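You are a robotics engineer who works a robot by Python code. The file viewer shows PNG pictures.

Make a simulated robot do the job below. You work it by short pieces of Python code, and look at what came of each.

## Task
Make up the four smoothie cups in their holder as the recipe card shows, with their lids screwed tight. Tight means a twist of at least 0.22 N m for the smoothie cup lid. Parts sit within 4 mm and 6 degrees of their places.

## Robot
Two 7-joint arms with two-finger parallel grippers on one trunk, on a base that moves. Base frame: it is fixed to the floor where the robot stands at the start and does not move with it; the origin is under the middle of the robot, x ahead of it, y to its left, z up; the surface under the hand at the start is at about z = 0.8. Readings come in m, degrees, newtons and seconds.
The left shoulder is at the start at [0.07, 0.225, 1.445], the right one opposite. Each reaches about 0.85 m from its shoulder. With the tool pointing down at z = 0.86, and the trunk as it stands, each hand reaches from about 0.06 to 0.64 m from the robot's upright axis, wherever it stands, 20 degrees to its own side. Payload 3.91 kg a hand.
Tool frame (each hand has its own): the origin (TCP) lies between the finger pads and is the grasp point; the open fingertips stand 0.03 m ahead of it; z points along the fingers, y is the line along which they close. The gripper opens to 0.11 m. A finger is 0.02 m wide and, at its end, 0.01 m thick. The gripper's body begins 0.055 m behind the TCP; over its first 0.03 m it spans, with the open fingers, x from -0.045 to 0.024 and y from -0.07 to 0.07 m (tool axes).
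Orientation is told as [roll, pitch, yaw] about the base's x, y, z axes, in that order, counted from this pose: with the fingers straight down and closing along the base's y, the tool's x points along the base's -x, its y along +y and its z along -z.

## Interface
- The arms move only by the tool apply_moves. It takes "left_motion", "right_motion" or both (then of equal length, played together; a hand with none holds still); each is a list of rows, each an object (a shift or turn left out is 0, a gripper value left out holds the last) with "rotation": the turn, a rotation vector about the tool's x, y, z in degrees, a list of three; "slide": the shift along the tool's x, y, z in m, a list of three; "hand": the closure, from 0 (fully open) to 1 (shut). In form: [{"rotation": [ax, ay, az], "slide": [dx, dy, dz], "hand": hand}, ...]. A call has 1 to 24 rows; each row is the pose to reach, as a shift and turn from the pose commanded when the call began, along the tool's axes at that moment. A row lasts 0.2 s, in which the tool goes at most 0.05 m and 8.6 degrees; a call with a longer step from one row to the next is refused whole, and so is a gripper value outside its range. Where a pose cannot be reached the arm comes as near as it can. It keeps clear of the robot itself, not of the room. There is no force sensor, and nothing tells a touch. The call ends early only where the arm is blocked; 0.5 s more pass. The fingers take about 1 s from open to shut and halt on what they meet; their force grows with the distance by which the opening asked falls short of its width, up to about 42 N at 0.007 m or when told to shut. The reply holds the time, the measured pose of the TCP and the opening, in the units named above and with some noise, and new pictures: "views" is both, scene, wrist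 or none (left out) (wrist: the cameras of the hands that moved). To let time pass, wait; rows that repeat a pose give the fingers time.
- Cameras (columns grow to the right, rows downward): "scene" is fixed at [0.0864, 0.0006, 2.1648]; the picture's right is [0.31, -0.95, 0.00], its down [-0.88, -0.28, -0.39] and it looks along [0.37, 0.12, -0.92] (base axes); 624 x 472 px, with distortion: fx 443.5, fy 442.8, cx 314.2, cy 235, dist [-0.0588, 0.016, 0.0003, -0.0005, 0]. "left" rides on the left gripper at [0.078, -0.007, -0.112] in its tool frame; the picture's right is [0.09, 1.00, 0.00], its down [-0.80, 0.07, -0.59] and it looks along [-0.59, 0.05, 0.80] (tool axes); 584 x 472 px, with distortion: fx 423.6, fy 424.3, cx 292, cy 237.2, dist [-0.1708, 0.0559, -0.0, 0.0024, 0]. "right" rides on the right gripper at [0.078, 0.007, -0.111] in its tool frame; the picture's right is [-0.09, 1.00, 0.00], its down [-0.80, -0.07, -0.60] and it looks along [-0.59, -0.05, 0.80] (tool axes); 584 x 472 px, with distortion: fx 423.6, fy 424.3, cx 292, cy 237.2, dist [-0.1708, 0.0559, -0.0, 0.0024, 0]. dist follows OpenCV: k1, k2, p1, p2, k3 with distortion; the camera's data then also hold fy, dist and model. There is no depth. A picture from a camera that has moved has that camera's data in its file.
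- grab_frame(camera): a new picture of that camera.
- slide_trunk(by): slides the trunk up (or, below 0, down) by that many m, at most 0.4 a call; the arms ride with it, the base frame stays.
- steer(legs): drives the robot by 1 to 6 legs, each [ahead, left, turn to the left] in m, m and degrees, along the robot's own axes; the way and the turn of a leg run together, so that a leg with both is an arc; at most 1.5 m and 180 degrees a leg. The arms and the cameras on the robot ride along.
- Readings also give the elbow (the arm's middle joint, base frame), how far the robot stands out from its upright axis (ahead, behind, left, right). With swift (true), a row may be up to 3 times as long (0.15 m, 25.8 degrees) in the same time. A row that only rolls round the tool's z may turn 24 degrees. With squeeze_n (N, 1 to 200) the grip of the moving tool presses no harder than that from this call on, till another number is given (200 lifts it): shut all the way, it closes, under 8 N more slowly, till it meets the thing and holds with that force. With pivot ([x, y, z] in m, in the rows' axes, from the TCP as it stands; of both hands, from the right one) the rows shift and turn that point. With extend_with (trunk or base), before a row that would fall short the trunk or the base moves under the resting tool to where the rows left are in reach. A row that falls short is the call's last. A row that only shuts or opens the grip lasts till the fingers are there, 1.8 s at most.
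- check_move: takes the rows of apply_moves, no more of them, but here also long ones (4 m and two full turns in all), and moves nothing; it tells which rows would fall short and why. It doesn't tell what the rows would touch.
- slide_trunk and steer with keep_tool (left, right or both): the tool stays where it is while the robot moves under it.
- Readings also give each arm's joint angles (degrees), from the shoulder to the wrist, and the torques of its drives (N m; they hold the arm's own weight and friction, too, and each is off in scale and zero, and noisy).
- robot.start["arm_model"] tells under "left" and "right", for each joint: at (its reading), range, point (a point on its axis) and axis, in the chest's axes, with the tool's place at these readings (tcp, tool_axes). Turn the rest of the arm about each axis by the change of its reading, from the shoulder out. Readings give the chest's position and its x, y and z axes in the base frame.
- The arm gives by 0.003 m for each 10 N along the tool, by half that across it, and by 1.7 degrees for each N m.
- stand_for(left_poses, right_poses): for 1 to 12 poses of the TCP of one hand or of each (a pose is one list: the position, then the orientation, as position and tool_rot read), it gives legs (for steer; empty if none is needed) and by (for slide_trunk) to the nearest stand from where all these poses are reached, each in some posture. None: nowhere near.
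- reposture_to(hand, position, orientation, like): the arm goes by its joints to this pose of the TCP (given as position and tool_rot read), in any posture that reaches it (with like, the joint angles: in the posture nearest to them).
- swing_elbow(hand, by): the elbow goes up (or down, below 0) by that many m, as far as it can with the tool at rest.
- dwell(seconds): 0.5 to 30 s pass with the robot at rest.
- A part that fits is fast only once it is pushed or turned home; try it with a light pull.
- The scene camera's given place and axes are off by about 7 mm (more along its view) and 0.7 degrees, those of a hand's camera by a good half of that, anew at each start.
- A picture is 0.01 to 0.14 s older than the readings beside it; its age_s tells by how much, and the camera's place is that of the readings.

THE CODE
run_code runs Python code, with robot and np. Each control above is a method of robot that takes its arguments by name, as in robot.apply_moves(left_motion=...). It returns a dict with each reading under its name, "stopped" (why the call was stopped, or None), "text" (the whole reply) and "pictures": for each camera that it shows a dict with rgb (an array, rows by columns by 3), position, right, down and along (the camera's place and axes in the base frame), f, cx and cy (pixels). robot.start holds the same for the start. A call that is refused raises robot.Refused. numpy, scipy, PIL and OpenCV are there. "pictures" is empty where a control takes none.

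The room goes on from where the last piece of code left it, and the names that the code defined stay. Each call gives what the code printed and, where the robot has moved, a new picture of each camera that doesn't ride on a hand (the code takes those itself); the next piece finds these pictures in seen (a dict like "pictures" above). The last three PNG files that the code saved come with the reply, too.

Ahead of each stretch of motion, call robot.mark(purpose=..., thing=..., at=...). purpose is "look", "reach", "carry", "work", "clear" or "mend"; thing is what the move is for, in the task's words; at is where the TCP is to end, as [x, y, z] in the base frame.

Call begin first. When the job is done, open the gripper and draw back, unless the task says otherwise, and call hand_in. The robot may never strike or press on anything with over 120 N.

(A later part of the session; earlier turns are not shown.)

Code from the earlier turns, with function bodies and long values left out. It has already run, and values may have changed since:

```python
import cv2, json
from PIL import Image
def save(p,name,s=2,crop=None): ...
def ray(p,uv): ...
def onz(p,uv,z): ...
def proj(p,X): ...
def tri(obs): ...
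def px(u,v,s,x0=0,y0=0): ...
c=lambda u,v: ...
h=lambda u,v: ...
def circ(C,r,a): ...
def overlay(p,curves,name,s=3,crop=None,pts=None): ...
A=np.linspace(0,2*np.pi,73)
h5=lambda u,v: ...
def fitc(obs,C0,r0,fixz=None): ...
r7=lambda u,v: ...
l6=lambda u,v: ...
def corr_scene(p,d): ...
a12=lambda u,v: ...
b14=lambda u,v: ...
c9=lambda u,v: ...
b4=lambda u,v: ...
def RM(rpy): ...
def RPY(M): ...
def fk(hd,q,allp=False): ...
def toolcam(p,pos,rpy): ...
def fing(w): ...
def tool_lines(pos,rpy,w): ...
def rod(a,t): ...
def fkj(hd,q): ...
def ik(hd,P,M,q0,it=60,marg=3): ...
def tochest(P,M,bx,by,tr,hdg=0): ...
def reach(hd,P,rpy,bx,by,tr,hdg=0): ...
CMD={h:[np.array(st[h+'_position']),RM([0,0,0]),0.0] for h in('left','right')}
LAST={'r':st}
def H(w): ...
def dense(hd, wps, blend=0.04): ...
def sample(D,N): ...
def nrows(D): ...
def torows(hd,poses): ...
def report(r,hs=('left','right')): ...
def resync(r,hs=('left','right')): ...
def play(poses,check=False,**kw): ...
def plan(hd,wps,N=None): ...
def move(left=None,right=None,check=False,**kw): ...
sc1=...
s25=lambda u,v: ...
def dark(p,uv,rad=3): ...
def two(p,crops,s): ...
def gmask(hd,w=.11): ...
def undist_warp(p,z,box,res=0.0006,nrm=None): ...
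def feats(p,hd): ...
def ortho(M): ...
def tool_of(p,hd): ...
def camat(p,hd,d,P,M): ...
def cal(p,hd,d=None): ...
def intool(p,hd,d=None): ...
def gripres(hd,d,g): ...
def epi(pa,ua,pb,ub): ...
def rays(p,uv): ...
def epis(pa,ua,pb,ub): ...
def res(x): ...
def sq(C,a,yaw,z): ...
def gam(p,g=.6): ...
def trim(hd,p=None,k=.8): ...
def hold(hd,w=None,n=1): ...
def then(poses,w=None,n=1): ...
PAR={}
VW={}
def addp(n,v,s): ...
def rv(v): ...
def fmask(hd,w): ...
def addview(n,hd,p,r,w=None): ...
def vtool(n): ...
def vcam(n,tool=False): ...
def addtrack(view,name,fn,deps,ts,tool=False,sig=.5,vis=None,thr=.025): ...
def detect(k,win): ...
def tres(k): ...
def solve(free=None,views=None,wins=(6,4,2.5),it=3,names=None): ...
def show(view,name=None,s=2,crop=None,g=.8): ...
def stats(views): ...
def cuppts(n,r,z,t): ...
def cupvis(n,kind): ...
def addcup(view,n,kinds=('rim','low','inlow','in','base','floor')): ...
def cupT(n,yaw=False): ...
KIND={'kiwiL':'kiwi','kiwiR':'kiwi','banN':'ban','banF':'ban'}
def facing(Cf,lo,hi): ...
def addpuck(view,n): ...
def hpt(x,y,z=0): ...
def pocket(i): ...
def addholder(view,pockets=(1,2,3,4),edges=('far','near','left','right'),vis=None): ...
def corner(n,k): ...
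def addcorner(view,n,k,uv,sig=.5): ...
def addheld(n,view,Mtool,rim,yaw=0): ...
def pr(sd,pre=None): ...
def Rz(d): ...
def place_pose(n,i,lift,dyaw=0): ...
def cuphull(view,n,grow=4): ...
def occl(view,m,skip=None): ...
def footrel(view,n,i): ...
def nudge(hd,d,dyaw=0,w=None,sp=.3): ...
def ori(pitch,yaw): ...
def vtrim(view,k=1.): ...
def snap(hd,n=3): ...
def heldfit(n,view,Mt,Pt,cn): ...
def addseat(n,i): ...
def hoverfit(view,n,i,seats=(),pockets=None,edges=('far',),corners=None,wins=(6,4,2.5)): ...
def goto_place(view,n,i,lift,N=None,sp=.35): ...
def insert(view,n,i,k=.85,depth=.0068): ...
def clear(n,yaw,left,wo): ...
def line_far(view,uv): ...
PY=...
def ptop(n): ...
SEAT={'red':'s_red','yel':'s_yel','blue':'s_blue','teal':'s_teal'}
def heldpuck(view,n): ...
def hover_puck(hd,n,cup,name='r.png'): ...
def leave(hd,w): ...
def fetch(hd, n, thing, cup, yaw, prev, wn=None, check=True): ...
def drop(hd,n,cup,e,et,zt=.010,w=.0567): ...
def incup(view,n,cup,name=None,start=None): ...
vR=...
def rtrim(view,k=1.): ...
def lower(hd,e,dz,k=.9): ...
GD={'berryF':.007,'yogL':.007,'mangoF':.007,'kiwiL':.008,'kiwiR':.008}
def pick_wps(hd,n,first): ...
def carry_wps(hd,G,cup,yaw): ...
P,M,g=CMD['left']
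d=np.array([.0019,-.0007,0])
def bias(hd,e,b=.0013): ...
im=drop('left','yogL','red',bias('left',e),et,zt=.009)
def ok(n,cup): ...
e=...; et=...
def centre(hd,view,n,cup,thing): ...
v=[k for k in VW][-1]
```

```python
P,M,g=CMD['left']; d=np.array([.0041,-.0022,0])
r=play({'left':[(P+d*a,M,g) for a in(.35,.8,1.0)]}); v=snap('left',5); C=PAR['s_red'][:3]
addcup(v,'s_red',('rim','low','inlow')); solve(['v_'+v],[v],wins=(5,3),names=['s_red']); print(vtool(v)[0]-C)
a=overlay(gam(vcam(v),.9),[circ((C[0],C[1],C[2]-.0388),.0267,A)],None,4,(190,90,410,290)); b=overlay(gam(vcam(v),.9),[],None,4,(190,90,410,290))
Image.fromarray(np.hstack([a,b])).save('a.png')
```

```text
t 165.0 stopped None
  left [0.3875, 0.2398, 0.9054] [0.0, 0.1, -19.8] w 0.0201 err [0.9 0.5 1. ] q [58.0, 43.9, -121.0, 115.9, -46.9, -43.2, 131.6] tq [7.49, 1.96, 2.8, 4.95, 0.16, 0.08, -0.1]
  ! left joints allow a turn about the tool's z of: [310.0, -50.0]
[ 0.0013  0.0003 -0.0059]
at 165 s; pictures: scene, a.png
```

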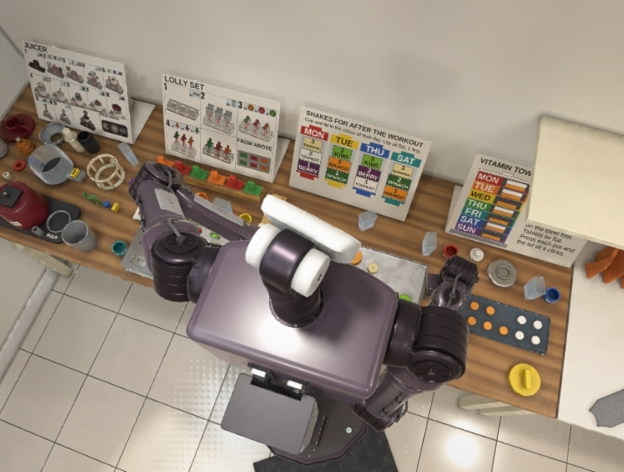

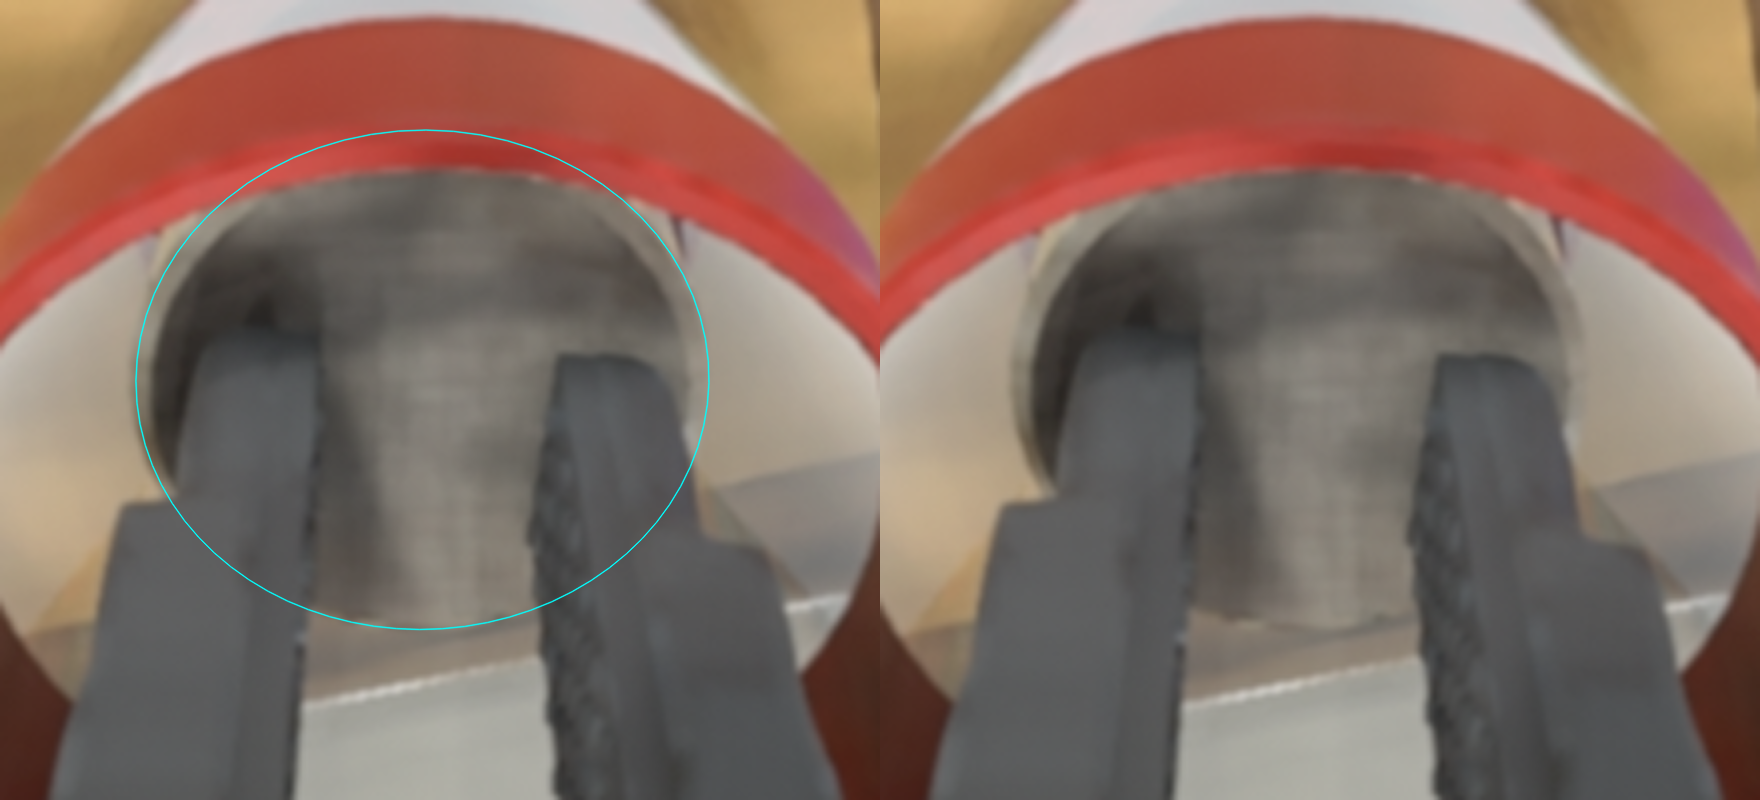

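```python
PAR['in_yogL'][:2]=C[:2]
v,e,et=fetch('left','mangoF','mango puck','yel',-25,'yoghurt puck',wn=.018)
```

```text
check 23 every row is in reach
t 169.5 stopped None
  left [0.5958, 0.0474, 0.8462] [0.2, 0.2, -25.2] w 0.053 err [-0.3 -1.3 -1.3] q [57.3, -5.1, -112.1, 48.6, -55.3, -14.0, 120.6] tq [13.81, -4.35, 4.23, 2.45, -0.08, 0.01, -0.01]
  ! left joints allow a turn about the tool's z of: [320.0, -160.0]
t 172.1 stopped None
  left [0.3847, 0.1345, 0.9608] [0.2, 0.1, -25.2] w 0.053 err [-0.5 -1.4 -1.4] q [60.4, 21.1, -113.3, 115.8, -71.9, -40.1, 158.9] tq [9.69, -1.02, 5.21, 5.93, 0.08, 0.07, -0.11]
  ! left joints allow a turn about the tool's z of: [350.0, -20.0]
L54 [0.2 1.7 0.8] [ 0.04 -0.02  0.  ] hp_mangoFL54.top:27/0.26 hp_mangoFL54.topn:22/0.44 hp_mangoFL54.bot:25/0.23 s_yel.rim:10/0.36 s_yel.low:23/0.21 s_yel.inlow:9/0.27 s_yel.in:17/0.14 s_red.rim:20/0.19 s_red.low:19/0.16 s_red.inlow:21/0.57 s_red.in:19/0.35 s_blue.rim:31/0.47 s_blue.low:24/0.47 s_blue.inlow:32/0.34 s_blue.in:20/0.51
puck in tool [ 0.      0.0001  0.0209 -0.0165 -0.0008] centre-rim [-0.0004  0.0007  0.0169] tool-rim [-0.0005  0.0005  0.0487] tilt [  0.3   0.2 -25.2] cup [0.3852 0.1359 0.9132]
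at 172 s; pictures: scene, l.png
```

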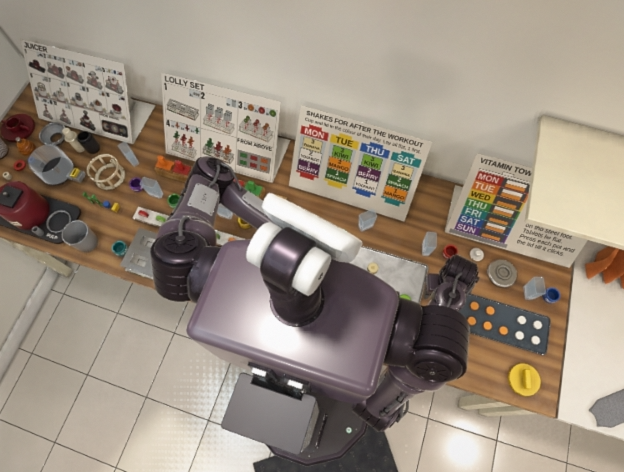

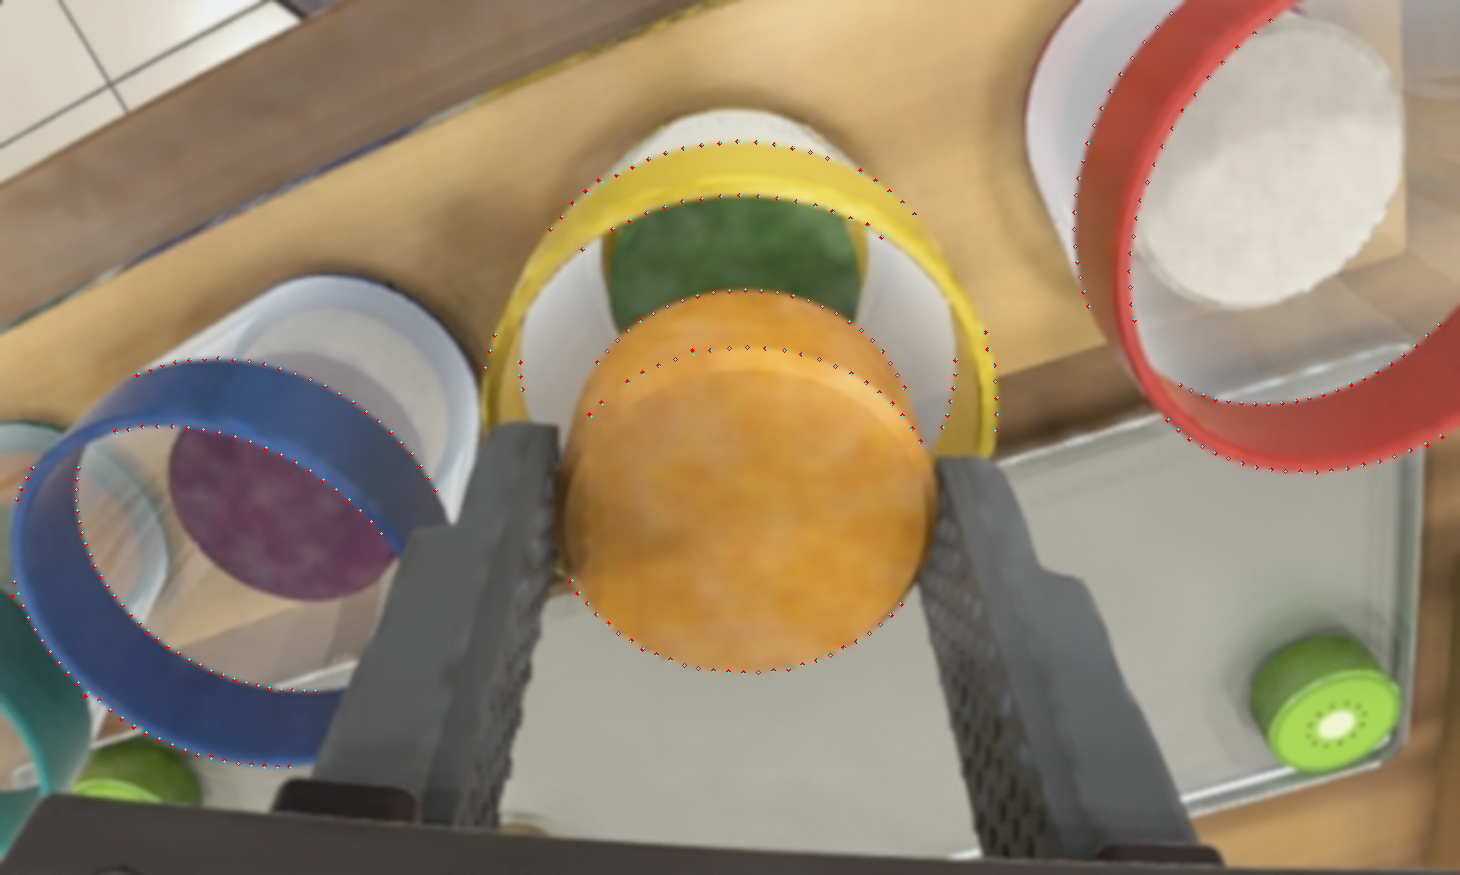

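```python
im=drop('left','mangoF','yel',e,et,zt=.0085); Image.fromarray(im).save('a.png')
print(vtool([k for k in VW][-1])[0]-PAR['s_yel'][:3])
PY['kiwiL']=-15
if ok('mangoF','yel'): v,e,et=fetch('left','kiwiL','kiwi slice','yel',-25,'mango puck')
```

```text
t 174.1 stopped None
  left [0.385, 0.135, 0.9206] [0.2, 0.1, -25.2] w 0.056 err [-0.5 -0.3 -1.4] q [57.1, 20.7, -116.2, 108.8, -63.5, -41.8, 150.4] tq [9.33, -2.39, 6.27, 5.85, 0.55, -0.19, -0.01]
  ! left joints allow a turn about the tool's z of: [340.0, -240.0]
mangoF in yel offset mm [-4.  -5.2 -0.5] pts 36 31 res px 0.31
[-0.0008 -0.0001  0.0087]
at 174 s; pictures: scene, a.png
```

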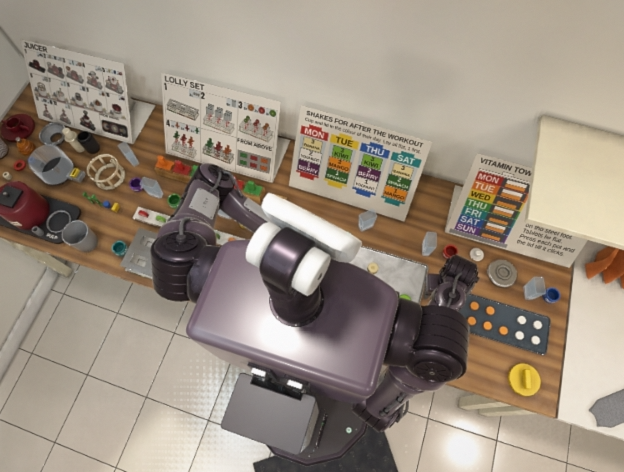

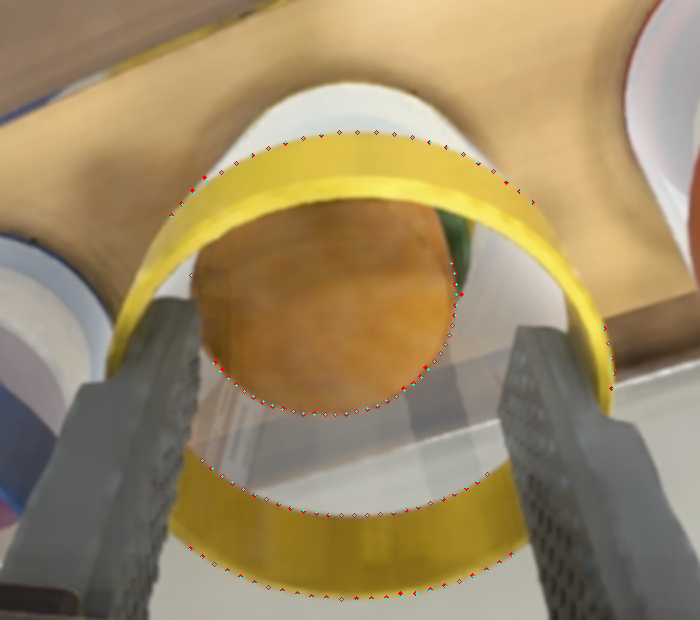

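```python
def centre(hd,view,n,cup,thing):
    C=PAR[SEAT[cup]][:3].copy(); off=np.r_[PAR['in_'+n][:2]-C[:2],0]; Pt,_=vtool(view)
    robot.mark(purpose='mend',thing=thing,at=[C[0],C[1],C[2]-.007])
    P,M,_=CMD[hd]; g=H(.018); d=C+off*.8+[0,0,-.0073]-Pt
    r=play({hd:[(P,M,g)]+[(P+d*np.array([a,a,b]),M,g) for a,b in((.6,.35),(1,.75),(1,1))]})
    P=CMD[hd][0]
    r=play({hd:[(P-off*a,M,g) for a in(.35,.8,1.03)]}); v=snap(hd); im=incup(v,n,cup,start=(0,0)); print(vtool(v)[0]-C); return im
v=snap('left',4); incup(v,'mangoF','yel',start=(-.004,-.005))
Image.fromarray(centre('left',v,'mangoF','yel','mango puck')).save('a.png')
```

```text
mangoF in yel offset mm [-4.  -5.2 -0.5] pts 36 31 res px 0.28
t 178.1 stopped None
  left [0.3841, 0.1301, 0.9062] [-0.1, 0.1, -24.9] w 0.0195 err [ 0.9 -1.1  0.2] q [55.3, 20.1, -116.6, 106.0, -60.6, -42.3, 147.5] tq [8.42, -2.11, 4.29, 5.59, 0.08, 0.06, 0.01]
  ! left joints allow a turn about the tool's z of: [340.0, -230.0]
t 179.3 stopped None
  left [0.388, 0.1347, 0.906] [-0.1, 0.2, -24.9] w 0.0195 err [ 0.8 -1.8 -0. ] q [55.8, 21.1, -116.6, 106.1, -60.2, -41.8, 146.5] tq [8.22, -1.42, 4.31, 5.85, 0.15, -0.04, -0.06]
  ! left joints allow a turn about the tool's z of: [340.0, -230.0]
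mangoF in yel offset mm [ 0.1 -0.8 -0.8] pts 21 21 res px 0.16
[ 0.0019  0.0003 -0.006 ]
at 179 s; pictures: scene, a.png
```

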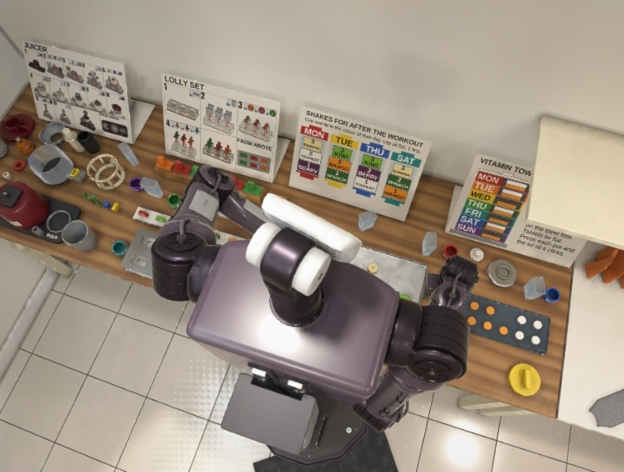

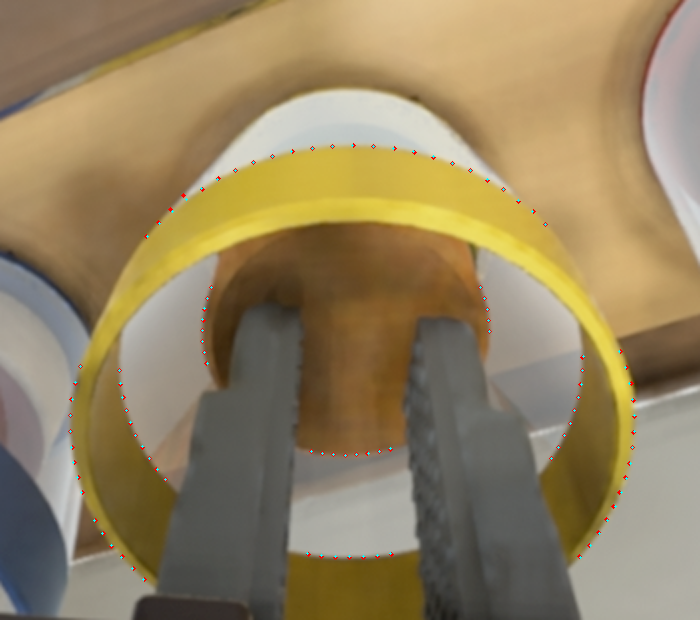

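```python
GD.update(kiwiL=.006,kiwiR=.006); PY['kiwiL']=-35
v,e,et=fetch('left','kiwiL','kiwi slice','yel',-30,'mango puck',wn=.018)
```

```text
check 23 every row is in reach
t 184.0 stopped None
  left [0.5989, 0.271, 0.8431] [0.0, 0.4, -35.1] w 0.0451 err [ 0.5 -1.2 -1.7] q [63.0, 29.9, -116.7, 73.6, -45.4, -13.0, 99.3] tq [14.43, 0.66, 5.05, 2.02, -0.04, -0.09, -0.06]
  ! left joints allow a turn about the tool's z of: [290.0, -240.0]
t 187.0 stopped None
  left [0.3846, 0.1363, 0.9614] [0.2, 0.2, -30.2] w 0.0451 err [-0.6  0.4 -0.8] q [61.7, 20.6, -114.2, 116.4, -71.6, -39.4, 155.0] tq [9.32, -1.3, 5.01, 5.77, 0.04, 0.01, -0.09]
  ! left joints allow a turn about the tool's z of: [340.0, -30.0]
L58 [0.3 1.1 1.2] [ 0.03 -0.01  0.  ] hp_kiwiLL58.top:23/0.11 hp_kiwiLL58.topn:22/1.13 hp_kiwiLL58.bot:26/0.46 s_yel.rim:16/0.43 s_yel.low:25/0.26 s_yel.inlow:9/0.25 s_yel.in:19/0.13 s_red.rim:20/0.87 s_red.low:15/0.42 s_red.inlow:22/0.48 s_red.in:15/0.34 s_blue.rim:31/0.60 s_blue.low:22/0.43 s_blue.inlow:33/0.45 s_blue.in:21/0.31
puck in tool [-0.0008 -0.      0.0225  0.0624  0.0008] centre-rim [-0.0006  0.0015  0.0184] tool-rim [-0.0008  0.0015  0.0498] tilt [  0.3   0.2 -30.2] cup [0.3852 0.1359 0.9132]
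at 187 s; pictures: scene, l.png
```

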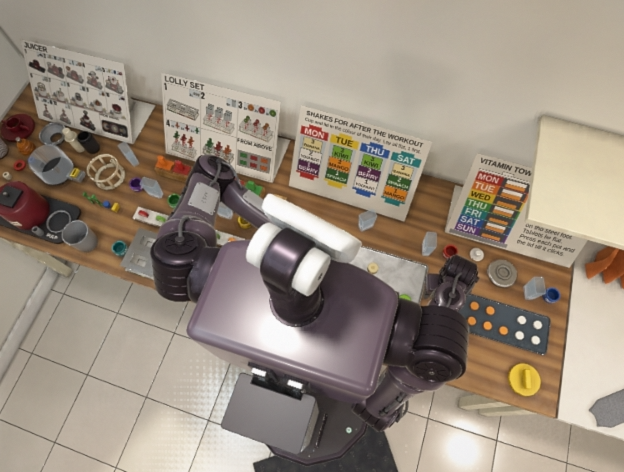

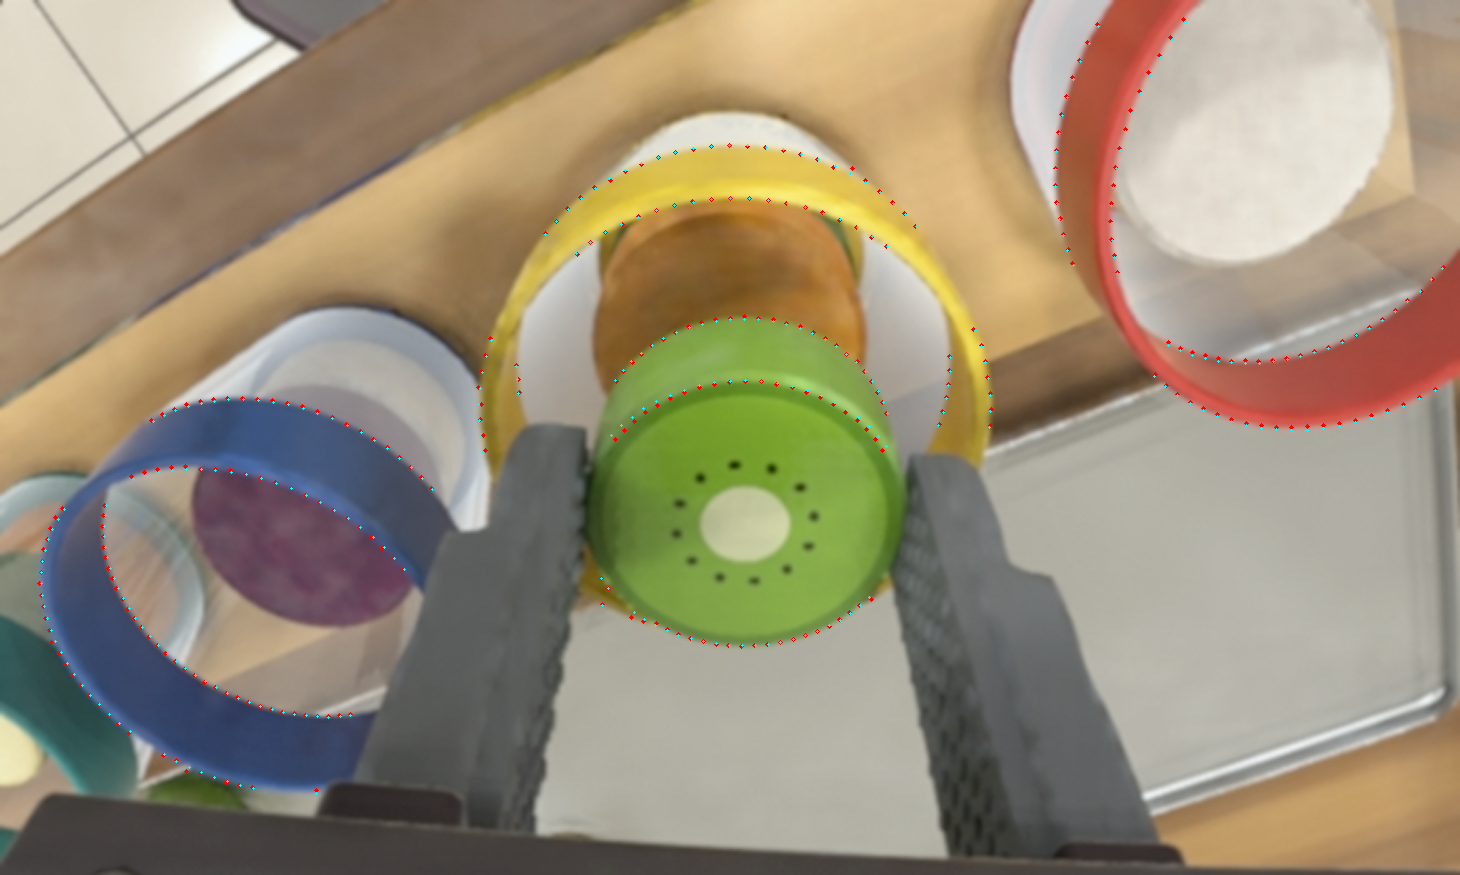

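```python
im=drop('left','kiwiL','yel',e,et,zt=.0035,w=.051); Image.fromarray(im).save('a.png')
PY['banF']=-35
if ok('kiwiL','yel'): v,e,et=fetch('left','banF','banana slice','red',-25,'kiwi slice',wn=.051)
```

```text
t 189.1 stopped None
  left [0.3859, 0.1348, 0.9157] [-0.1, 0.1, -30.2] w 0.0511 err [ 0.2  0.2 -0.2] q [57.5, 20.7, -117.4, 108.2, -61.4, -41.5, 144.2] tq [8.43, -1.72, 4.6, 5.18, 0.11, -0.06, -0.03]
  ! left joints allow a turn about the tool's z of: [330.0, -240.0]
kiwiL in yel offset mm [ 0.2 -0.5 -0.1] pts 35 32 res px 0.2
check 24 every row is in reach
t 193.2 stopped None
  left [0.5777, -0.0211, 0.8696] [-0.2, 0.0, -35.2] w 0.0464 err [ 0.8  0.3 27.8] q [57.4, -15.9, -112.5, 42.3, -58.7, -13.2, 115.5] tq [13.74, -5.86, 4.23, 2.16, 0.07, 0.09, -0.1]
  ! left hand out of reach, approached as far as the arm can: row 10 (row 10: the arm would meet the robot's body; short by 0.01 m and 0.0 degrees)
  ! left joints allow a turn about the tool's z of: [20.0, -100.0]
Traceback (most recent call last):
  File "code68", line 4, in <module>
    if ok('kiwiL','yel'): v,e,et=fetch('left','banF','banana slice','red',-25,'kiwi slice',wn=.051)
                                 ~~~~~^^^^^^^^^^^^^^^^^^^^^^^^^^^^^^^^^^^^^^^^^^^^^^^^^^^^^^^^^^^^^
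  File "code47", line 28, in fetch
    assert abs(r[hd+'_grip_width']-2*PAR[KIND[n]][0])<.004
           ^^^^^^^^^^^^^^^^^^^^^^^^^^^^^^^^^^^^^^^^^^^^^^^
AssertionError
at 193 s; pictures: scene, a.png
```

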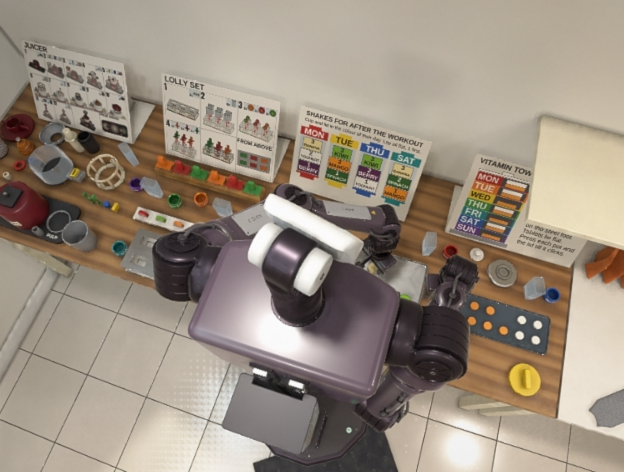

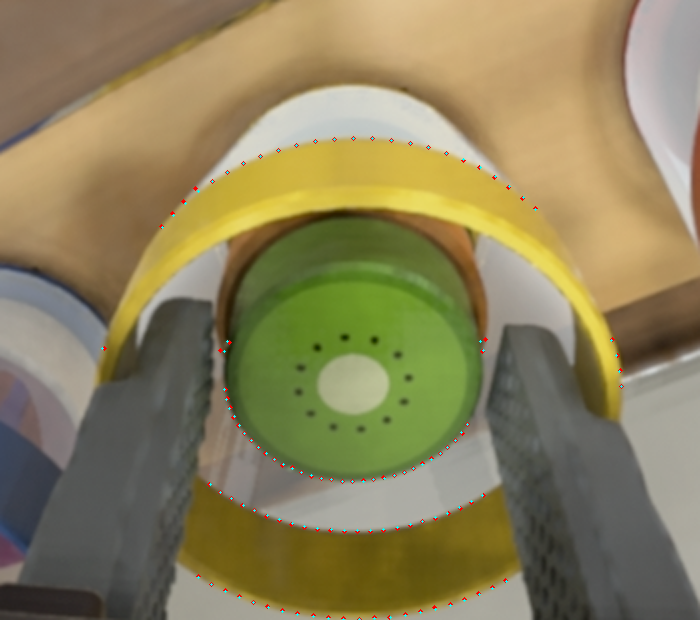

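```python
r=LAST['r']; v=snap('left'); vtrim(v); CMD['left'][2]=H(.0454)
print(r['left_elbow'],r['chest position'],r['trunk travel left (down, up)'])
G=np.array([*PAR['p_banF'],ptop('banF')-.010+.029])
for pt in(0,-8,-14):
    M=ori(pt,-35); tip=G-[0,0,.024]; Gp=tip-.024*M[:,2]
    move(left=[(Gp,M,None,.4)],check=True)
save(VW[v]['p'],'l.png',2)
```

```text
[0.4675, 0.1925, 1.2829] [0.1827, 0.0802, 1.4439] [-0.94, 0.0]
check 2 left hand would fall short: row 2 (row 2: the arm would meet the robot's body; short by 0.01 m and 0.0 degrees; the last pose is in reach with the trunk moved by -0.05 m; with extend_with the robot looks for a place from which the rows are in reach)
check 4 every row is in reach
check 6 every row is in reach
at 193 s; pictures: scene, l.png
```

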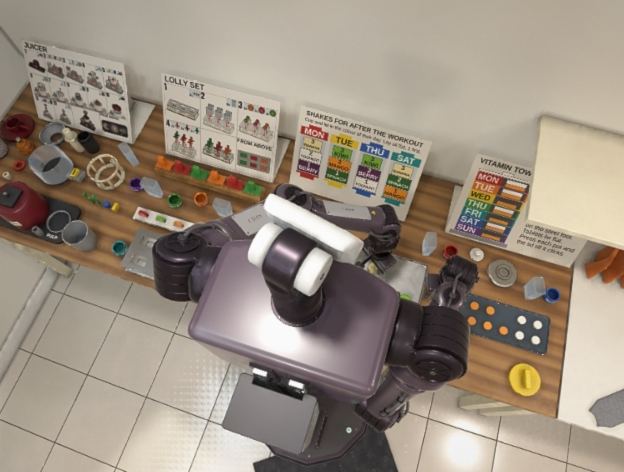

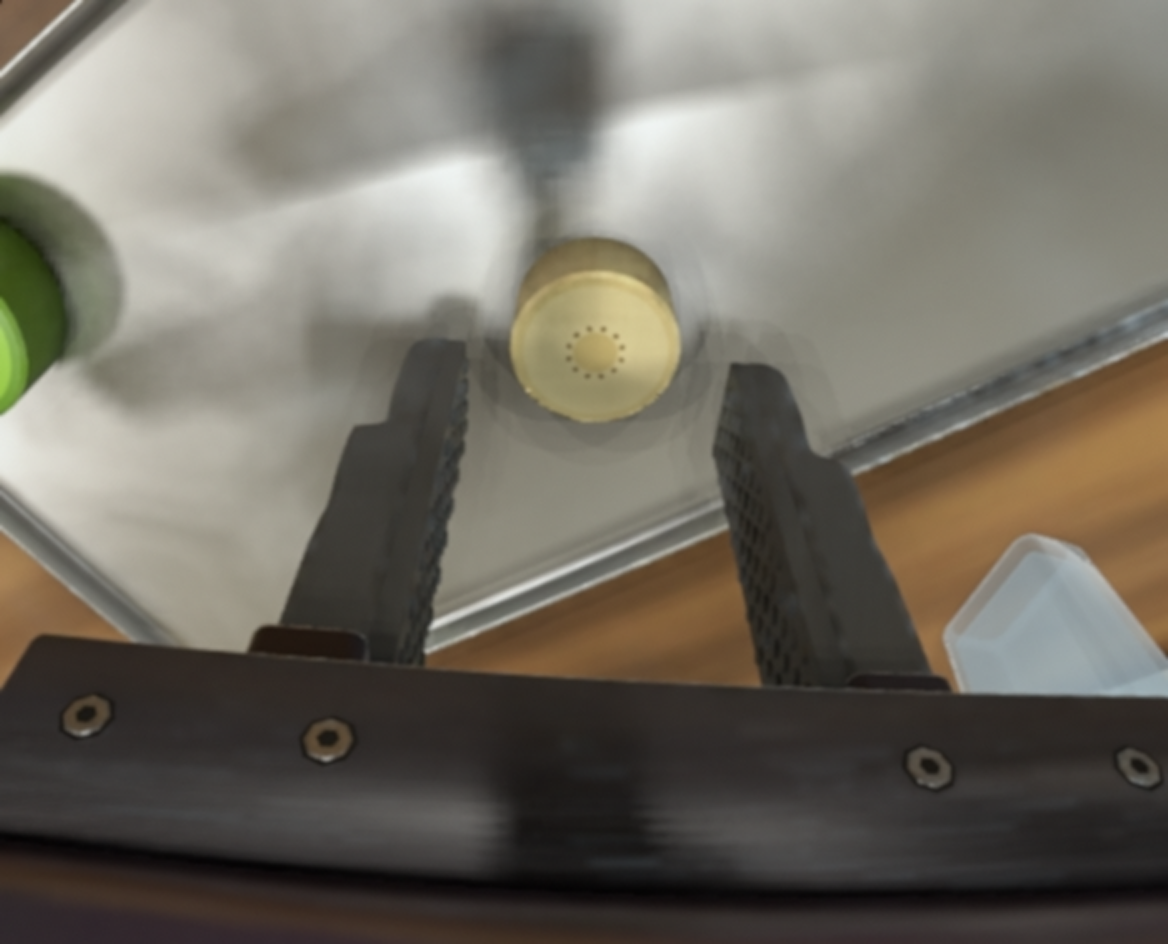

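```python
M=ori(-11,-35); tip=G-[0,0,.024]; Gp=tip-.024*M[:,2]
robot.mark(purpose='reach',thing='banana slice',at=Gp.tolist())
r=play({'left':then(plan('left',[(Gp,M,None,.4)]),0.0)},squeeze_n=10)
assert abs(r['left_grip_width']-.033)<.003
v=snap('left'); addpuck(v,'banF'); Pt,Mt=vtool(v); gz=Pt[2]
ax=Mt.T@np.array([0,0,-1.]); TILT=np.arctan2(ax[0],ax[2]); top0=Mt.T@(np.array([*PAR['p_banF'],ptop('banF')])-Pt); print(TILT,top0)
import inspect
def heldpuck(view,n,init=None):
    init=HP0.get(n,[0,0,.019,0,0]); k=KIND[n]; nm='hp_'+n+view; addp(nm,init,[.004,.0005,.003,.02,.005]); ts=np.linspace(0,2*np.pi,72,endpoint=False)
    def pts(t,dz):
        q=PAR[nm]; Rm=rv(np.array([q[4],q[3],0])); return q[:3]+np.c_[PAR[k][0]*np.cos(t),PAR[k][0]*np.sin(t),np.full(len(t),dz)]@Rm.T
    addtrack(view,nm+'.top',lambda t:pts(t,0),[nm,k],ts,True,vis=lambda X,C:X[:,0]<PAR[nm][0]-.003)
    addtrack(view,nm+'.topn',lambda t:pts(t,0),[nm,k],ts,True,sig=1.2,vis=lambda X,C:X[:,0]>PAR[nm][0]+.008,thr=.008)
    addtrack(view,nm+'.bot',lambda t:pts(t,PAR[k][1]),[nm,k],ts,True,vis=lambda X,C:X[:,0]>PAR[nm][0]+.45*PAR[k][0]+PAR[nm][3]*PAR[k][1])
    solve([nm],[view],wins=(9,5,3),names=[nm]); X=np.r_[pts(A,0),pts(A,PAR[k][1])]
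    m=np.zeros((472,584),np.uint8); cv2.fillConvexPoly(m,cv2.convexHull(proj(vcam(view,True),X).astype(np.int32)),255)
    return nm,cv2.dilate(m,np.ones((9,9),np.uint8)),lambda:pts(A[:-1],PAR[k][1]/2).mean(0)
HP0={'banF':[top0[0],0,top0[2],TILT,0]}
M2=ori(-11,-25); C=PAR['s_red'][:3]; o=M2@np.array([top0[0],0,top0[2]]); Hv=np.array([C[0]-o[0],C[1]-o[1],C[2]+.049])
robot.mark(purpose='carry',thing='banana slice',at=(Hv-[0,0,.046]).tolist())
wp=[(Gp+[0,0,.03],None,None,.7,0),(np.array([Gp[0]-.01,Gp[1]+.01,.978]),None,None,1,.035),(Hv+[0,0,.014],M2,None,.9,.012),(Hv,M2,None,.3)]
t=move(left=wp,check=True); assert 'every row' in t
r=move(left=wp); v,e,et=hover_puck('left','banF','red','l.png'); print(gz)
```

```text
t 195.9 stopped None
  left [0.5721, -0.019, 0.8415] [0.1, -11.0, -35.1] w 0.033 err [-1.  -0.2  0.2] q [55.4, -8.4, -117.0, 54.0, -43.4, -22.5, 116.7] tq [12.95, -5.21, 5.13, 2.55, 0.28, -0.15, -0.04]
  ! left joints allow a turn about the tool's z of: [70.0, -160.0]
0.19107847060741426 [-0.0011  0.0013  0.0191]
check 13 every row is in reach
t 199.6 stopped None
  left [0.3815, 0.2411, 0.9605] [0.1, -11.1, -24.8] w 0.033 err [ 0.  -1.4 -0.4] q [57.1, 57.6, -122.7, 130.4, -29.1, -55.7, 108.6] tq [5.43, 2.44, 2.69, 6.81, 0.28, -0.21, -0.07]
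  ! left joints allow a turn about the tool's z of: [290.0, -80.0]
L62 [-0.2  1.5  0.1] [0.06 0.01 0.  ] hp_banFL62.top:26/0.30 hp_banFL62.topn:20/0.96 hp_banFL62.bot:25/0.14 s_red.rim:21/0.42 s_red.low:27/0.10 s_red.inlow:15/0.06 s_red.in:23/0.22 s_yel.rim:51/1.31 s_yel.low:31/1.14 s_yel.inlow:39/0.88 s_yel.in:26/0.88
puck in tool [-0.0026  0.0001  0.0184  0.2229  0.0003] centre-rim [ 0.0007 -0.0007  0.0218] tool-rim [-0.0046  0.0015  0.0489] tilt [  0.1 -11.  -24.8] cup [0.3857 0.2405 0.9118]
0.8412850654950884
at 200 s; pictures: scene, l.png
```

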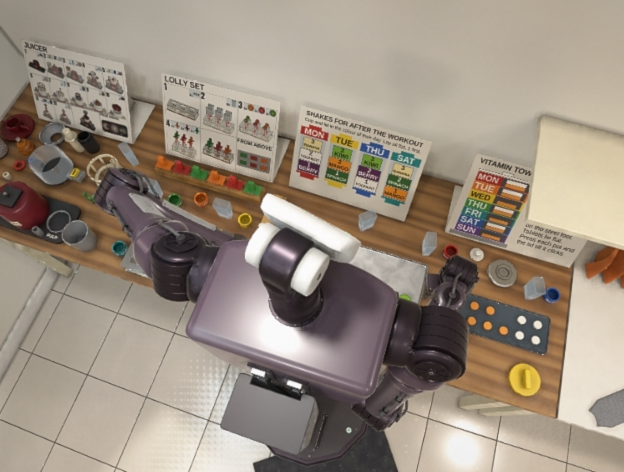

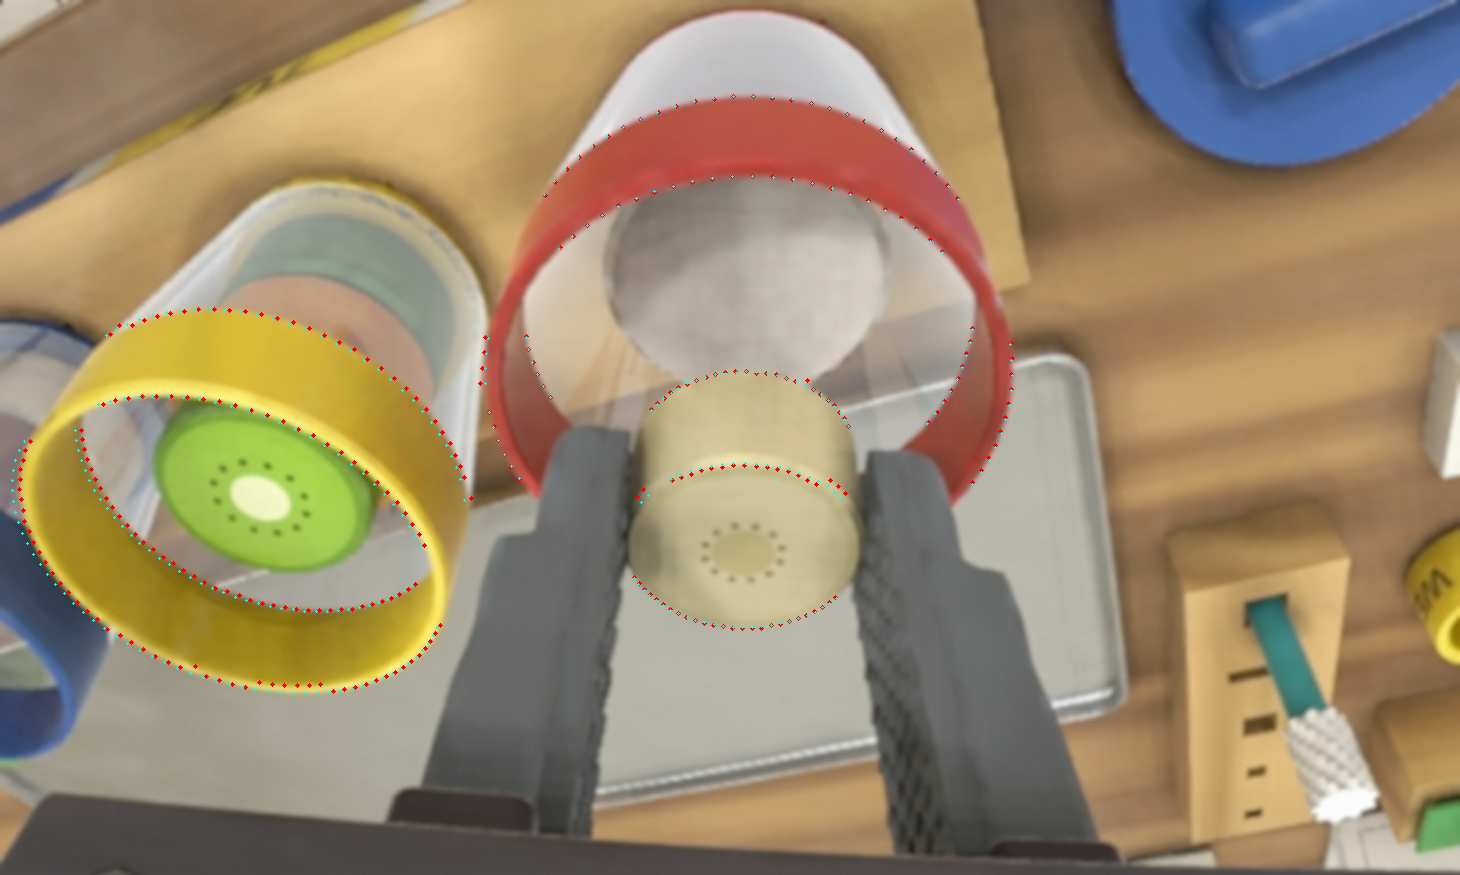

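```python
P,M,g=CMD['left']; d=-.85*np.array([e[0],e[1],0]); dz=et[2]-.0012
r=play({'left':then([(P+d-[0,0,dz*x],M,g) for x in(.15,.4,.65,.88,1)],.043)})
v=snap('left'); Image.fromarray(incup(v,'banF','red')).save('a.png')
Image.fromarray(np.hstack([overlay(gam(VW['R24']['p'],.8),[],None,4,(0,0,200,160)),overlay(gam(VW['R27']['p'],.8),[],None,4,(0,0,220,160))])).save('b.png')
Image.fromarray(np.hstack([overlay(gam(VW['L13']['p'],.7),[],None,4,(430,0,584,170)),overlay(gam(VW['L40']['p'],.7),[],None,4,(410,0,584,170))])).save('c.png')
```

```text
t 201.9 stopped None
  left [0.3798, 0.2418, 0.9131] [0.0, -10.7, -24.9] w 0.0422 err [-1.1 -1.3 -0.1] q [52.7, 53.8, -125.4, 121.6, -17.2, -53.2, 100.3] tq [5.8, 2.82, 1.96, 6.88, 0.33, -0.1, -0.09]
  ! left joints allow a turn about the tool's z of: [290.0, -210.0]
banF in red offset mm [ 0.5 -0.1 -0.8] pts 39 36 res px 0.31
at 202 s; pictures: scene, a.png, b.png, c.png
```

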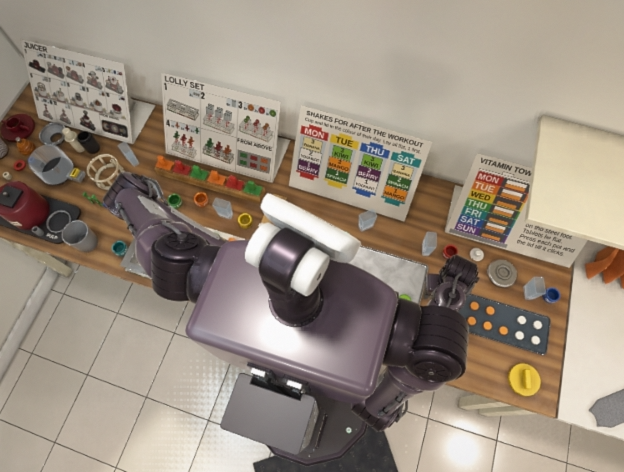

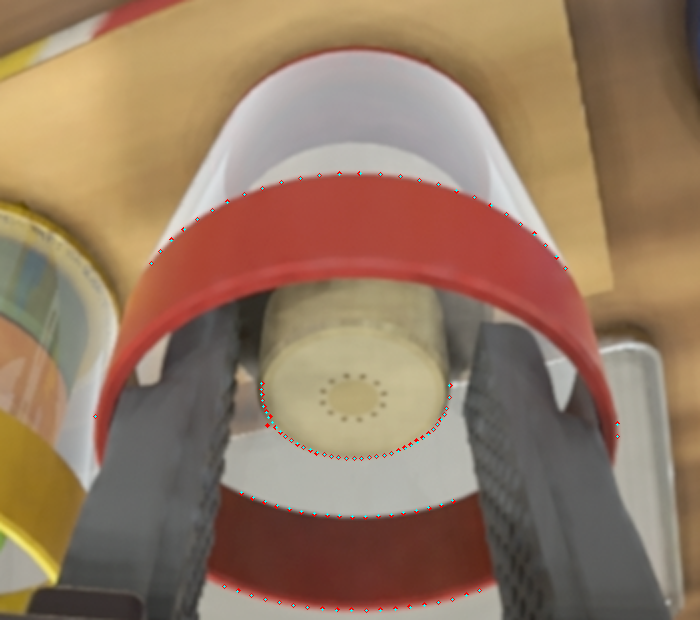

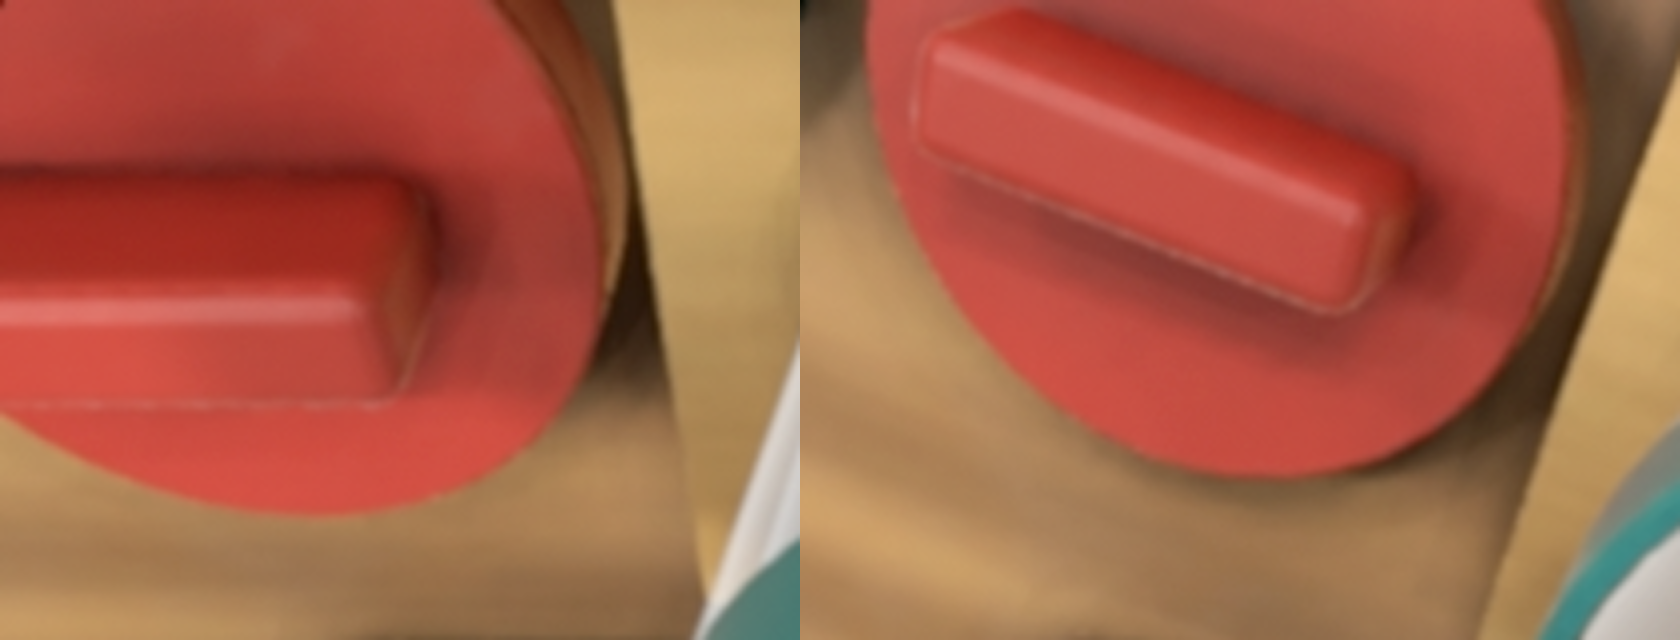

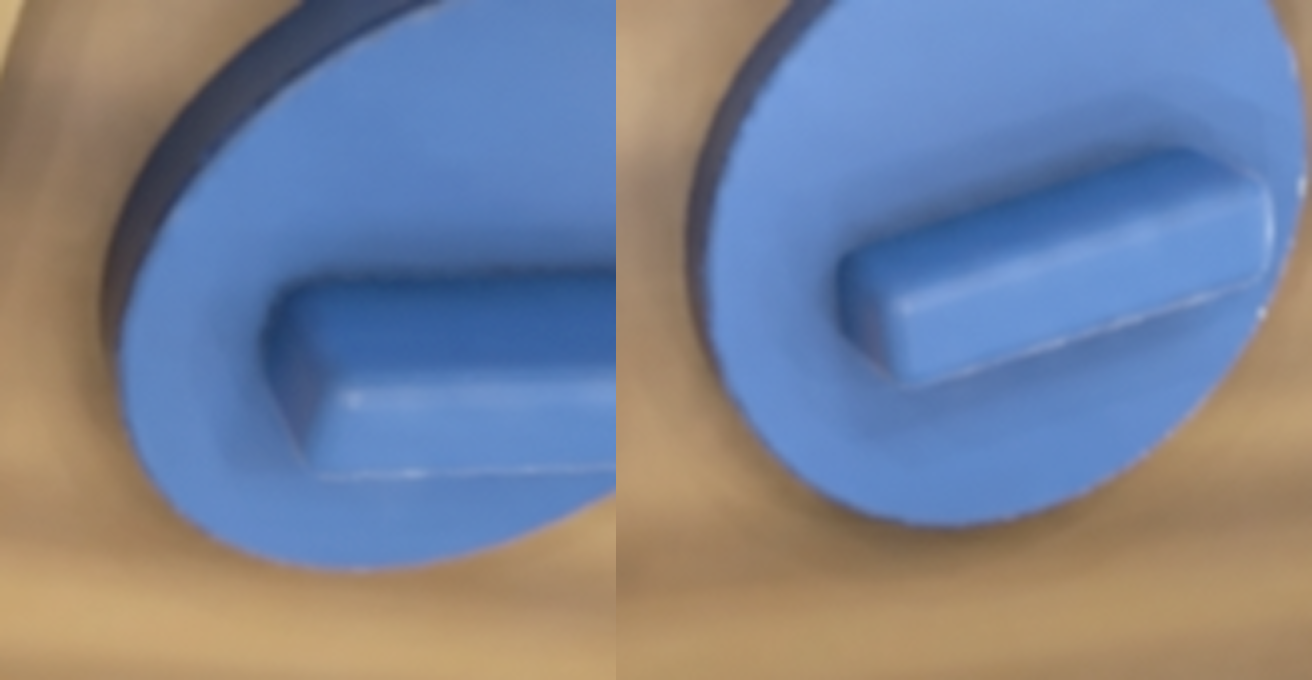

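```python
addp('lid',[.046,.018],[.003,.005])
for n,xy in(('red',(.383,-.180)),('blue',(.384,.369)),('teal',(.374,-.284)),('yel',(.375,-.543))): addp('l_'+n,xy,.015)
def addlid(view,n):
    P=lambda:PAR['l_'+n]; ts=np.linspace(0,2*np.pi,90,endpoint=False)
    addtrack(view,'l_%s.top'%n,lambda t:circ((*P(),PAR['tz'][0]+PAR['lid'][1]),PAR['lid'][0],t),['l_'+n,'lid','tz'],ts,vis=facing(P,-2,-.05))
    addtrack(view,'l_%s.bot'%n,lambda t:circ((*P(),PAR['tz'][0]),PAR['lid'][0],t),['l_'+n,'lid','tz'],ts,vis=facing(P,.15,2),sig=.9)
VR=['R23','R24','R26','R27','R31','R37']; VB=['L0','L13','L15','L40','L49','L62']
for w in VR: addlid(w,'red')
for w in VB: addlid(w,'blue')
solve(['l_red','l_blue'],VR+VB,wins=(14,9),names=['l_']); sd=solve(['l_red','l_blue','lid'],VR+VB,wins=(7,4,3),names=['l_']); pr(sd)
Image.fromarray(np.hstack([show('R24',None,3,(0,0,200,160)),show('R27',None,3,(0,0,220,160)),show('L13',None,3,(430,0,584,160))])).save('a.png')
zt=PAR['tz'][0]+PAR['lid'][1]
q=lambda u,v:px(u-616,v,4,410,0)
for z in(.835,.84,.845): print(z,[onz(vcam('L40'),q(*u),z) for u in[(900,312),(1262,190),(1272,280),(905,386)]],[onz(vcam('L13'),px(*u,4,430,0),z) for u in[(338,398),(312,477)]])
print('base',[onz(vcam('L40'),q(*u),zt) for u in[(845,255),(1190,147)]])
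q=lambda u,v:px(u-800,v,4,0,0)
for z in(.84,): print([onz(vcam('R27'),q(*u),z) for u in[(930,42),(1368,210),(1345,318),(912,145)]])
s10=lambda u,v:px(u,v,10,385,315)
save(sc1,'b.png',10,(385,315,550,405)); save(VW[vR]['p'],'r.png')
```

```text
lid [0.0458 0.0127] [0.1 0.2]
l_red [ 0.3845 -0.1783] [0.1 0.1]
l_blue [0.3837 0.3693] [0.1 0.1]
0.835 [array([0.3847, 0.3441, 0.835 ]), array([0.3736, 0.3945, 0.835 ]), array([0.3864, 0.3984, 0.835 ]), array([0.3955, 0.3455, 0.835 ])] [array([0.3845, 0.343 , 0.835 ]), array([0.3965, 0.3455, 0.835 ])]
0.84 [array([0.3829, 0.3421, 0.84  ]), array([0.3721, 0.3913, 0.84  ]), array([0.3846, 0.3951, 0.84  ]), array([0.3935, 0.3434, 0.84  ])] [array([0.381 , 0.3396, 0.84  ]), array([0.3927, 0.342 , 0.84  ])]
0.845 [array([0.3811, 0.34  , 0.845 ]), array([0.3705, 0.3882, 0.845 ]), array([0.3827, 0.3919, 0.845 ]), array([0.3914, 0.3414, 0.845 ])] [array([0.3776, 0.3362, 0.845 ]), array([0.3889, 0.3385, 0.845 ])]
base [array([0.3828, 0.3441, 0.8132]), array([0.3728, 0.3958, 0.8132])]
[array([ 0.3778, -0.2027,  0.84  ]), array([ 0.3771, -0.1512,  0.84  ]), array([ 0.39  , -0.1504,  0.84  ]), array([ 0.3897, -0.2033,  0.84  ])]
at 202 s; pictures: a.png, b.png, r.png
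```

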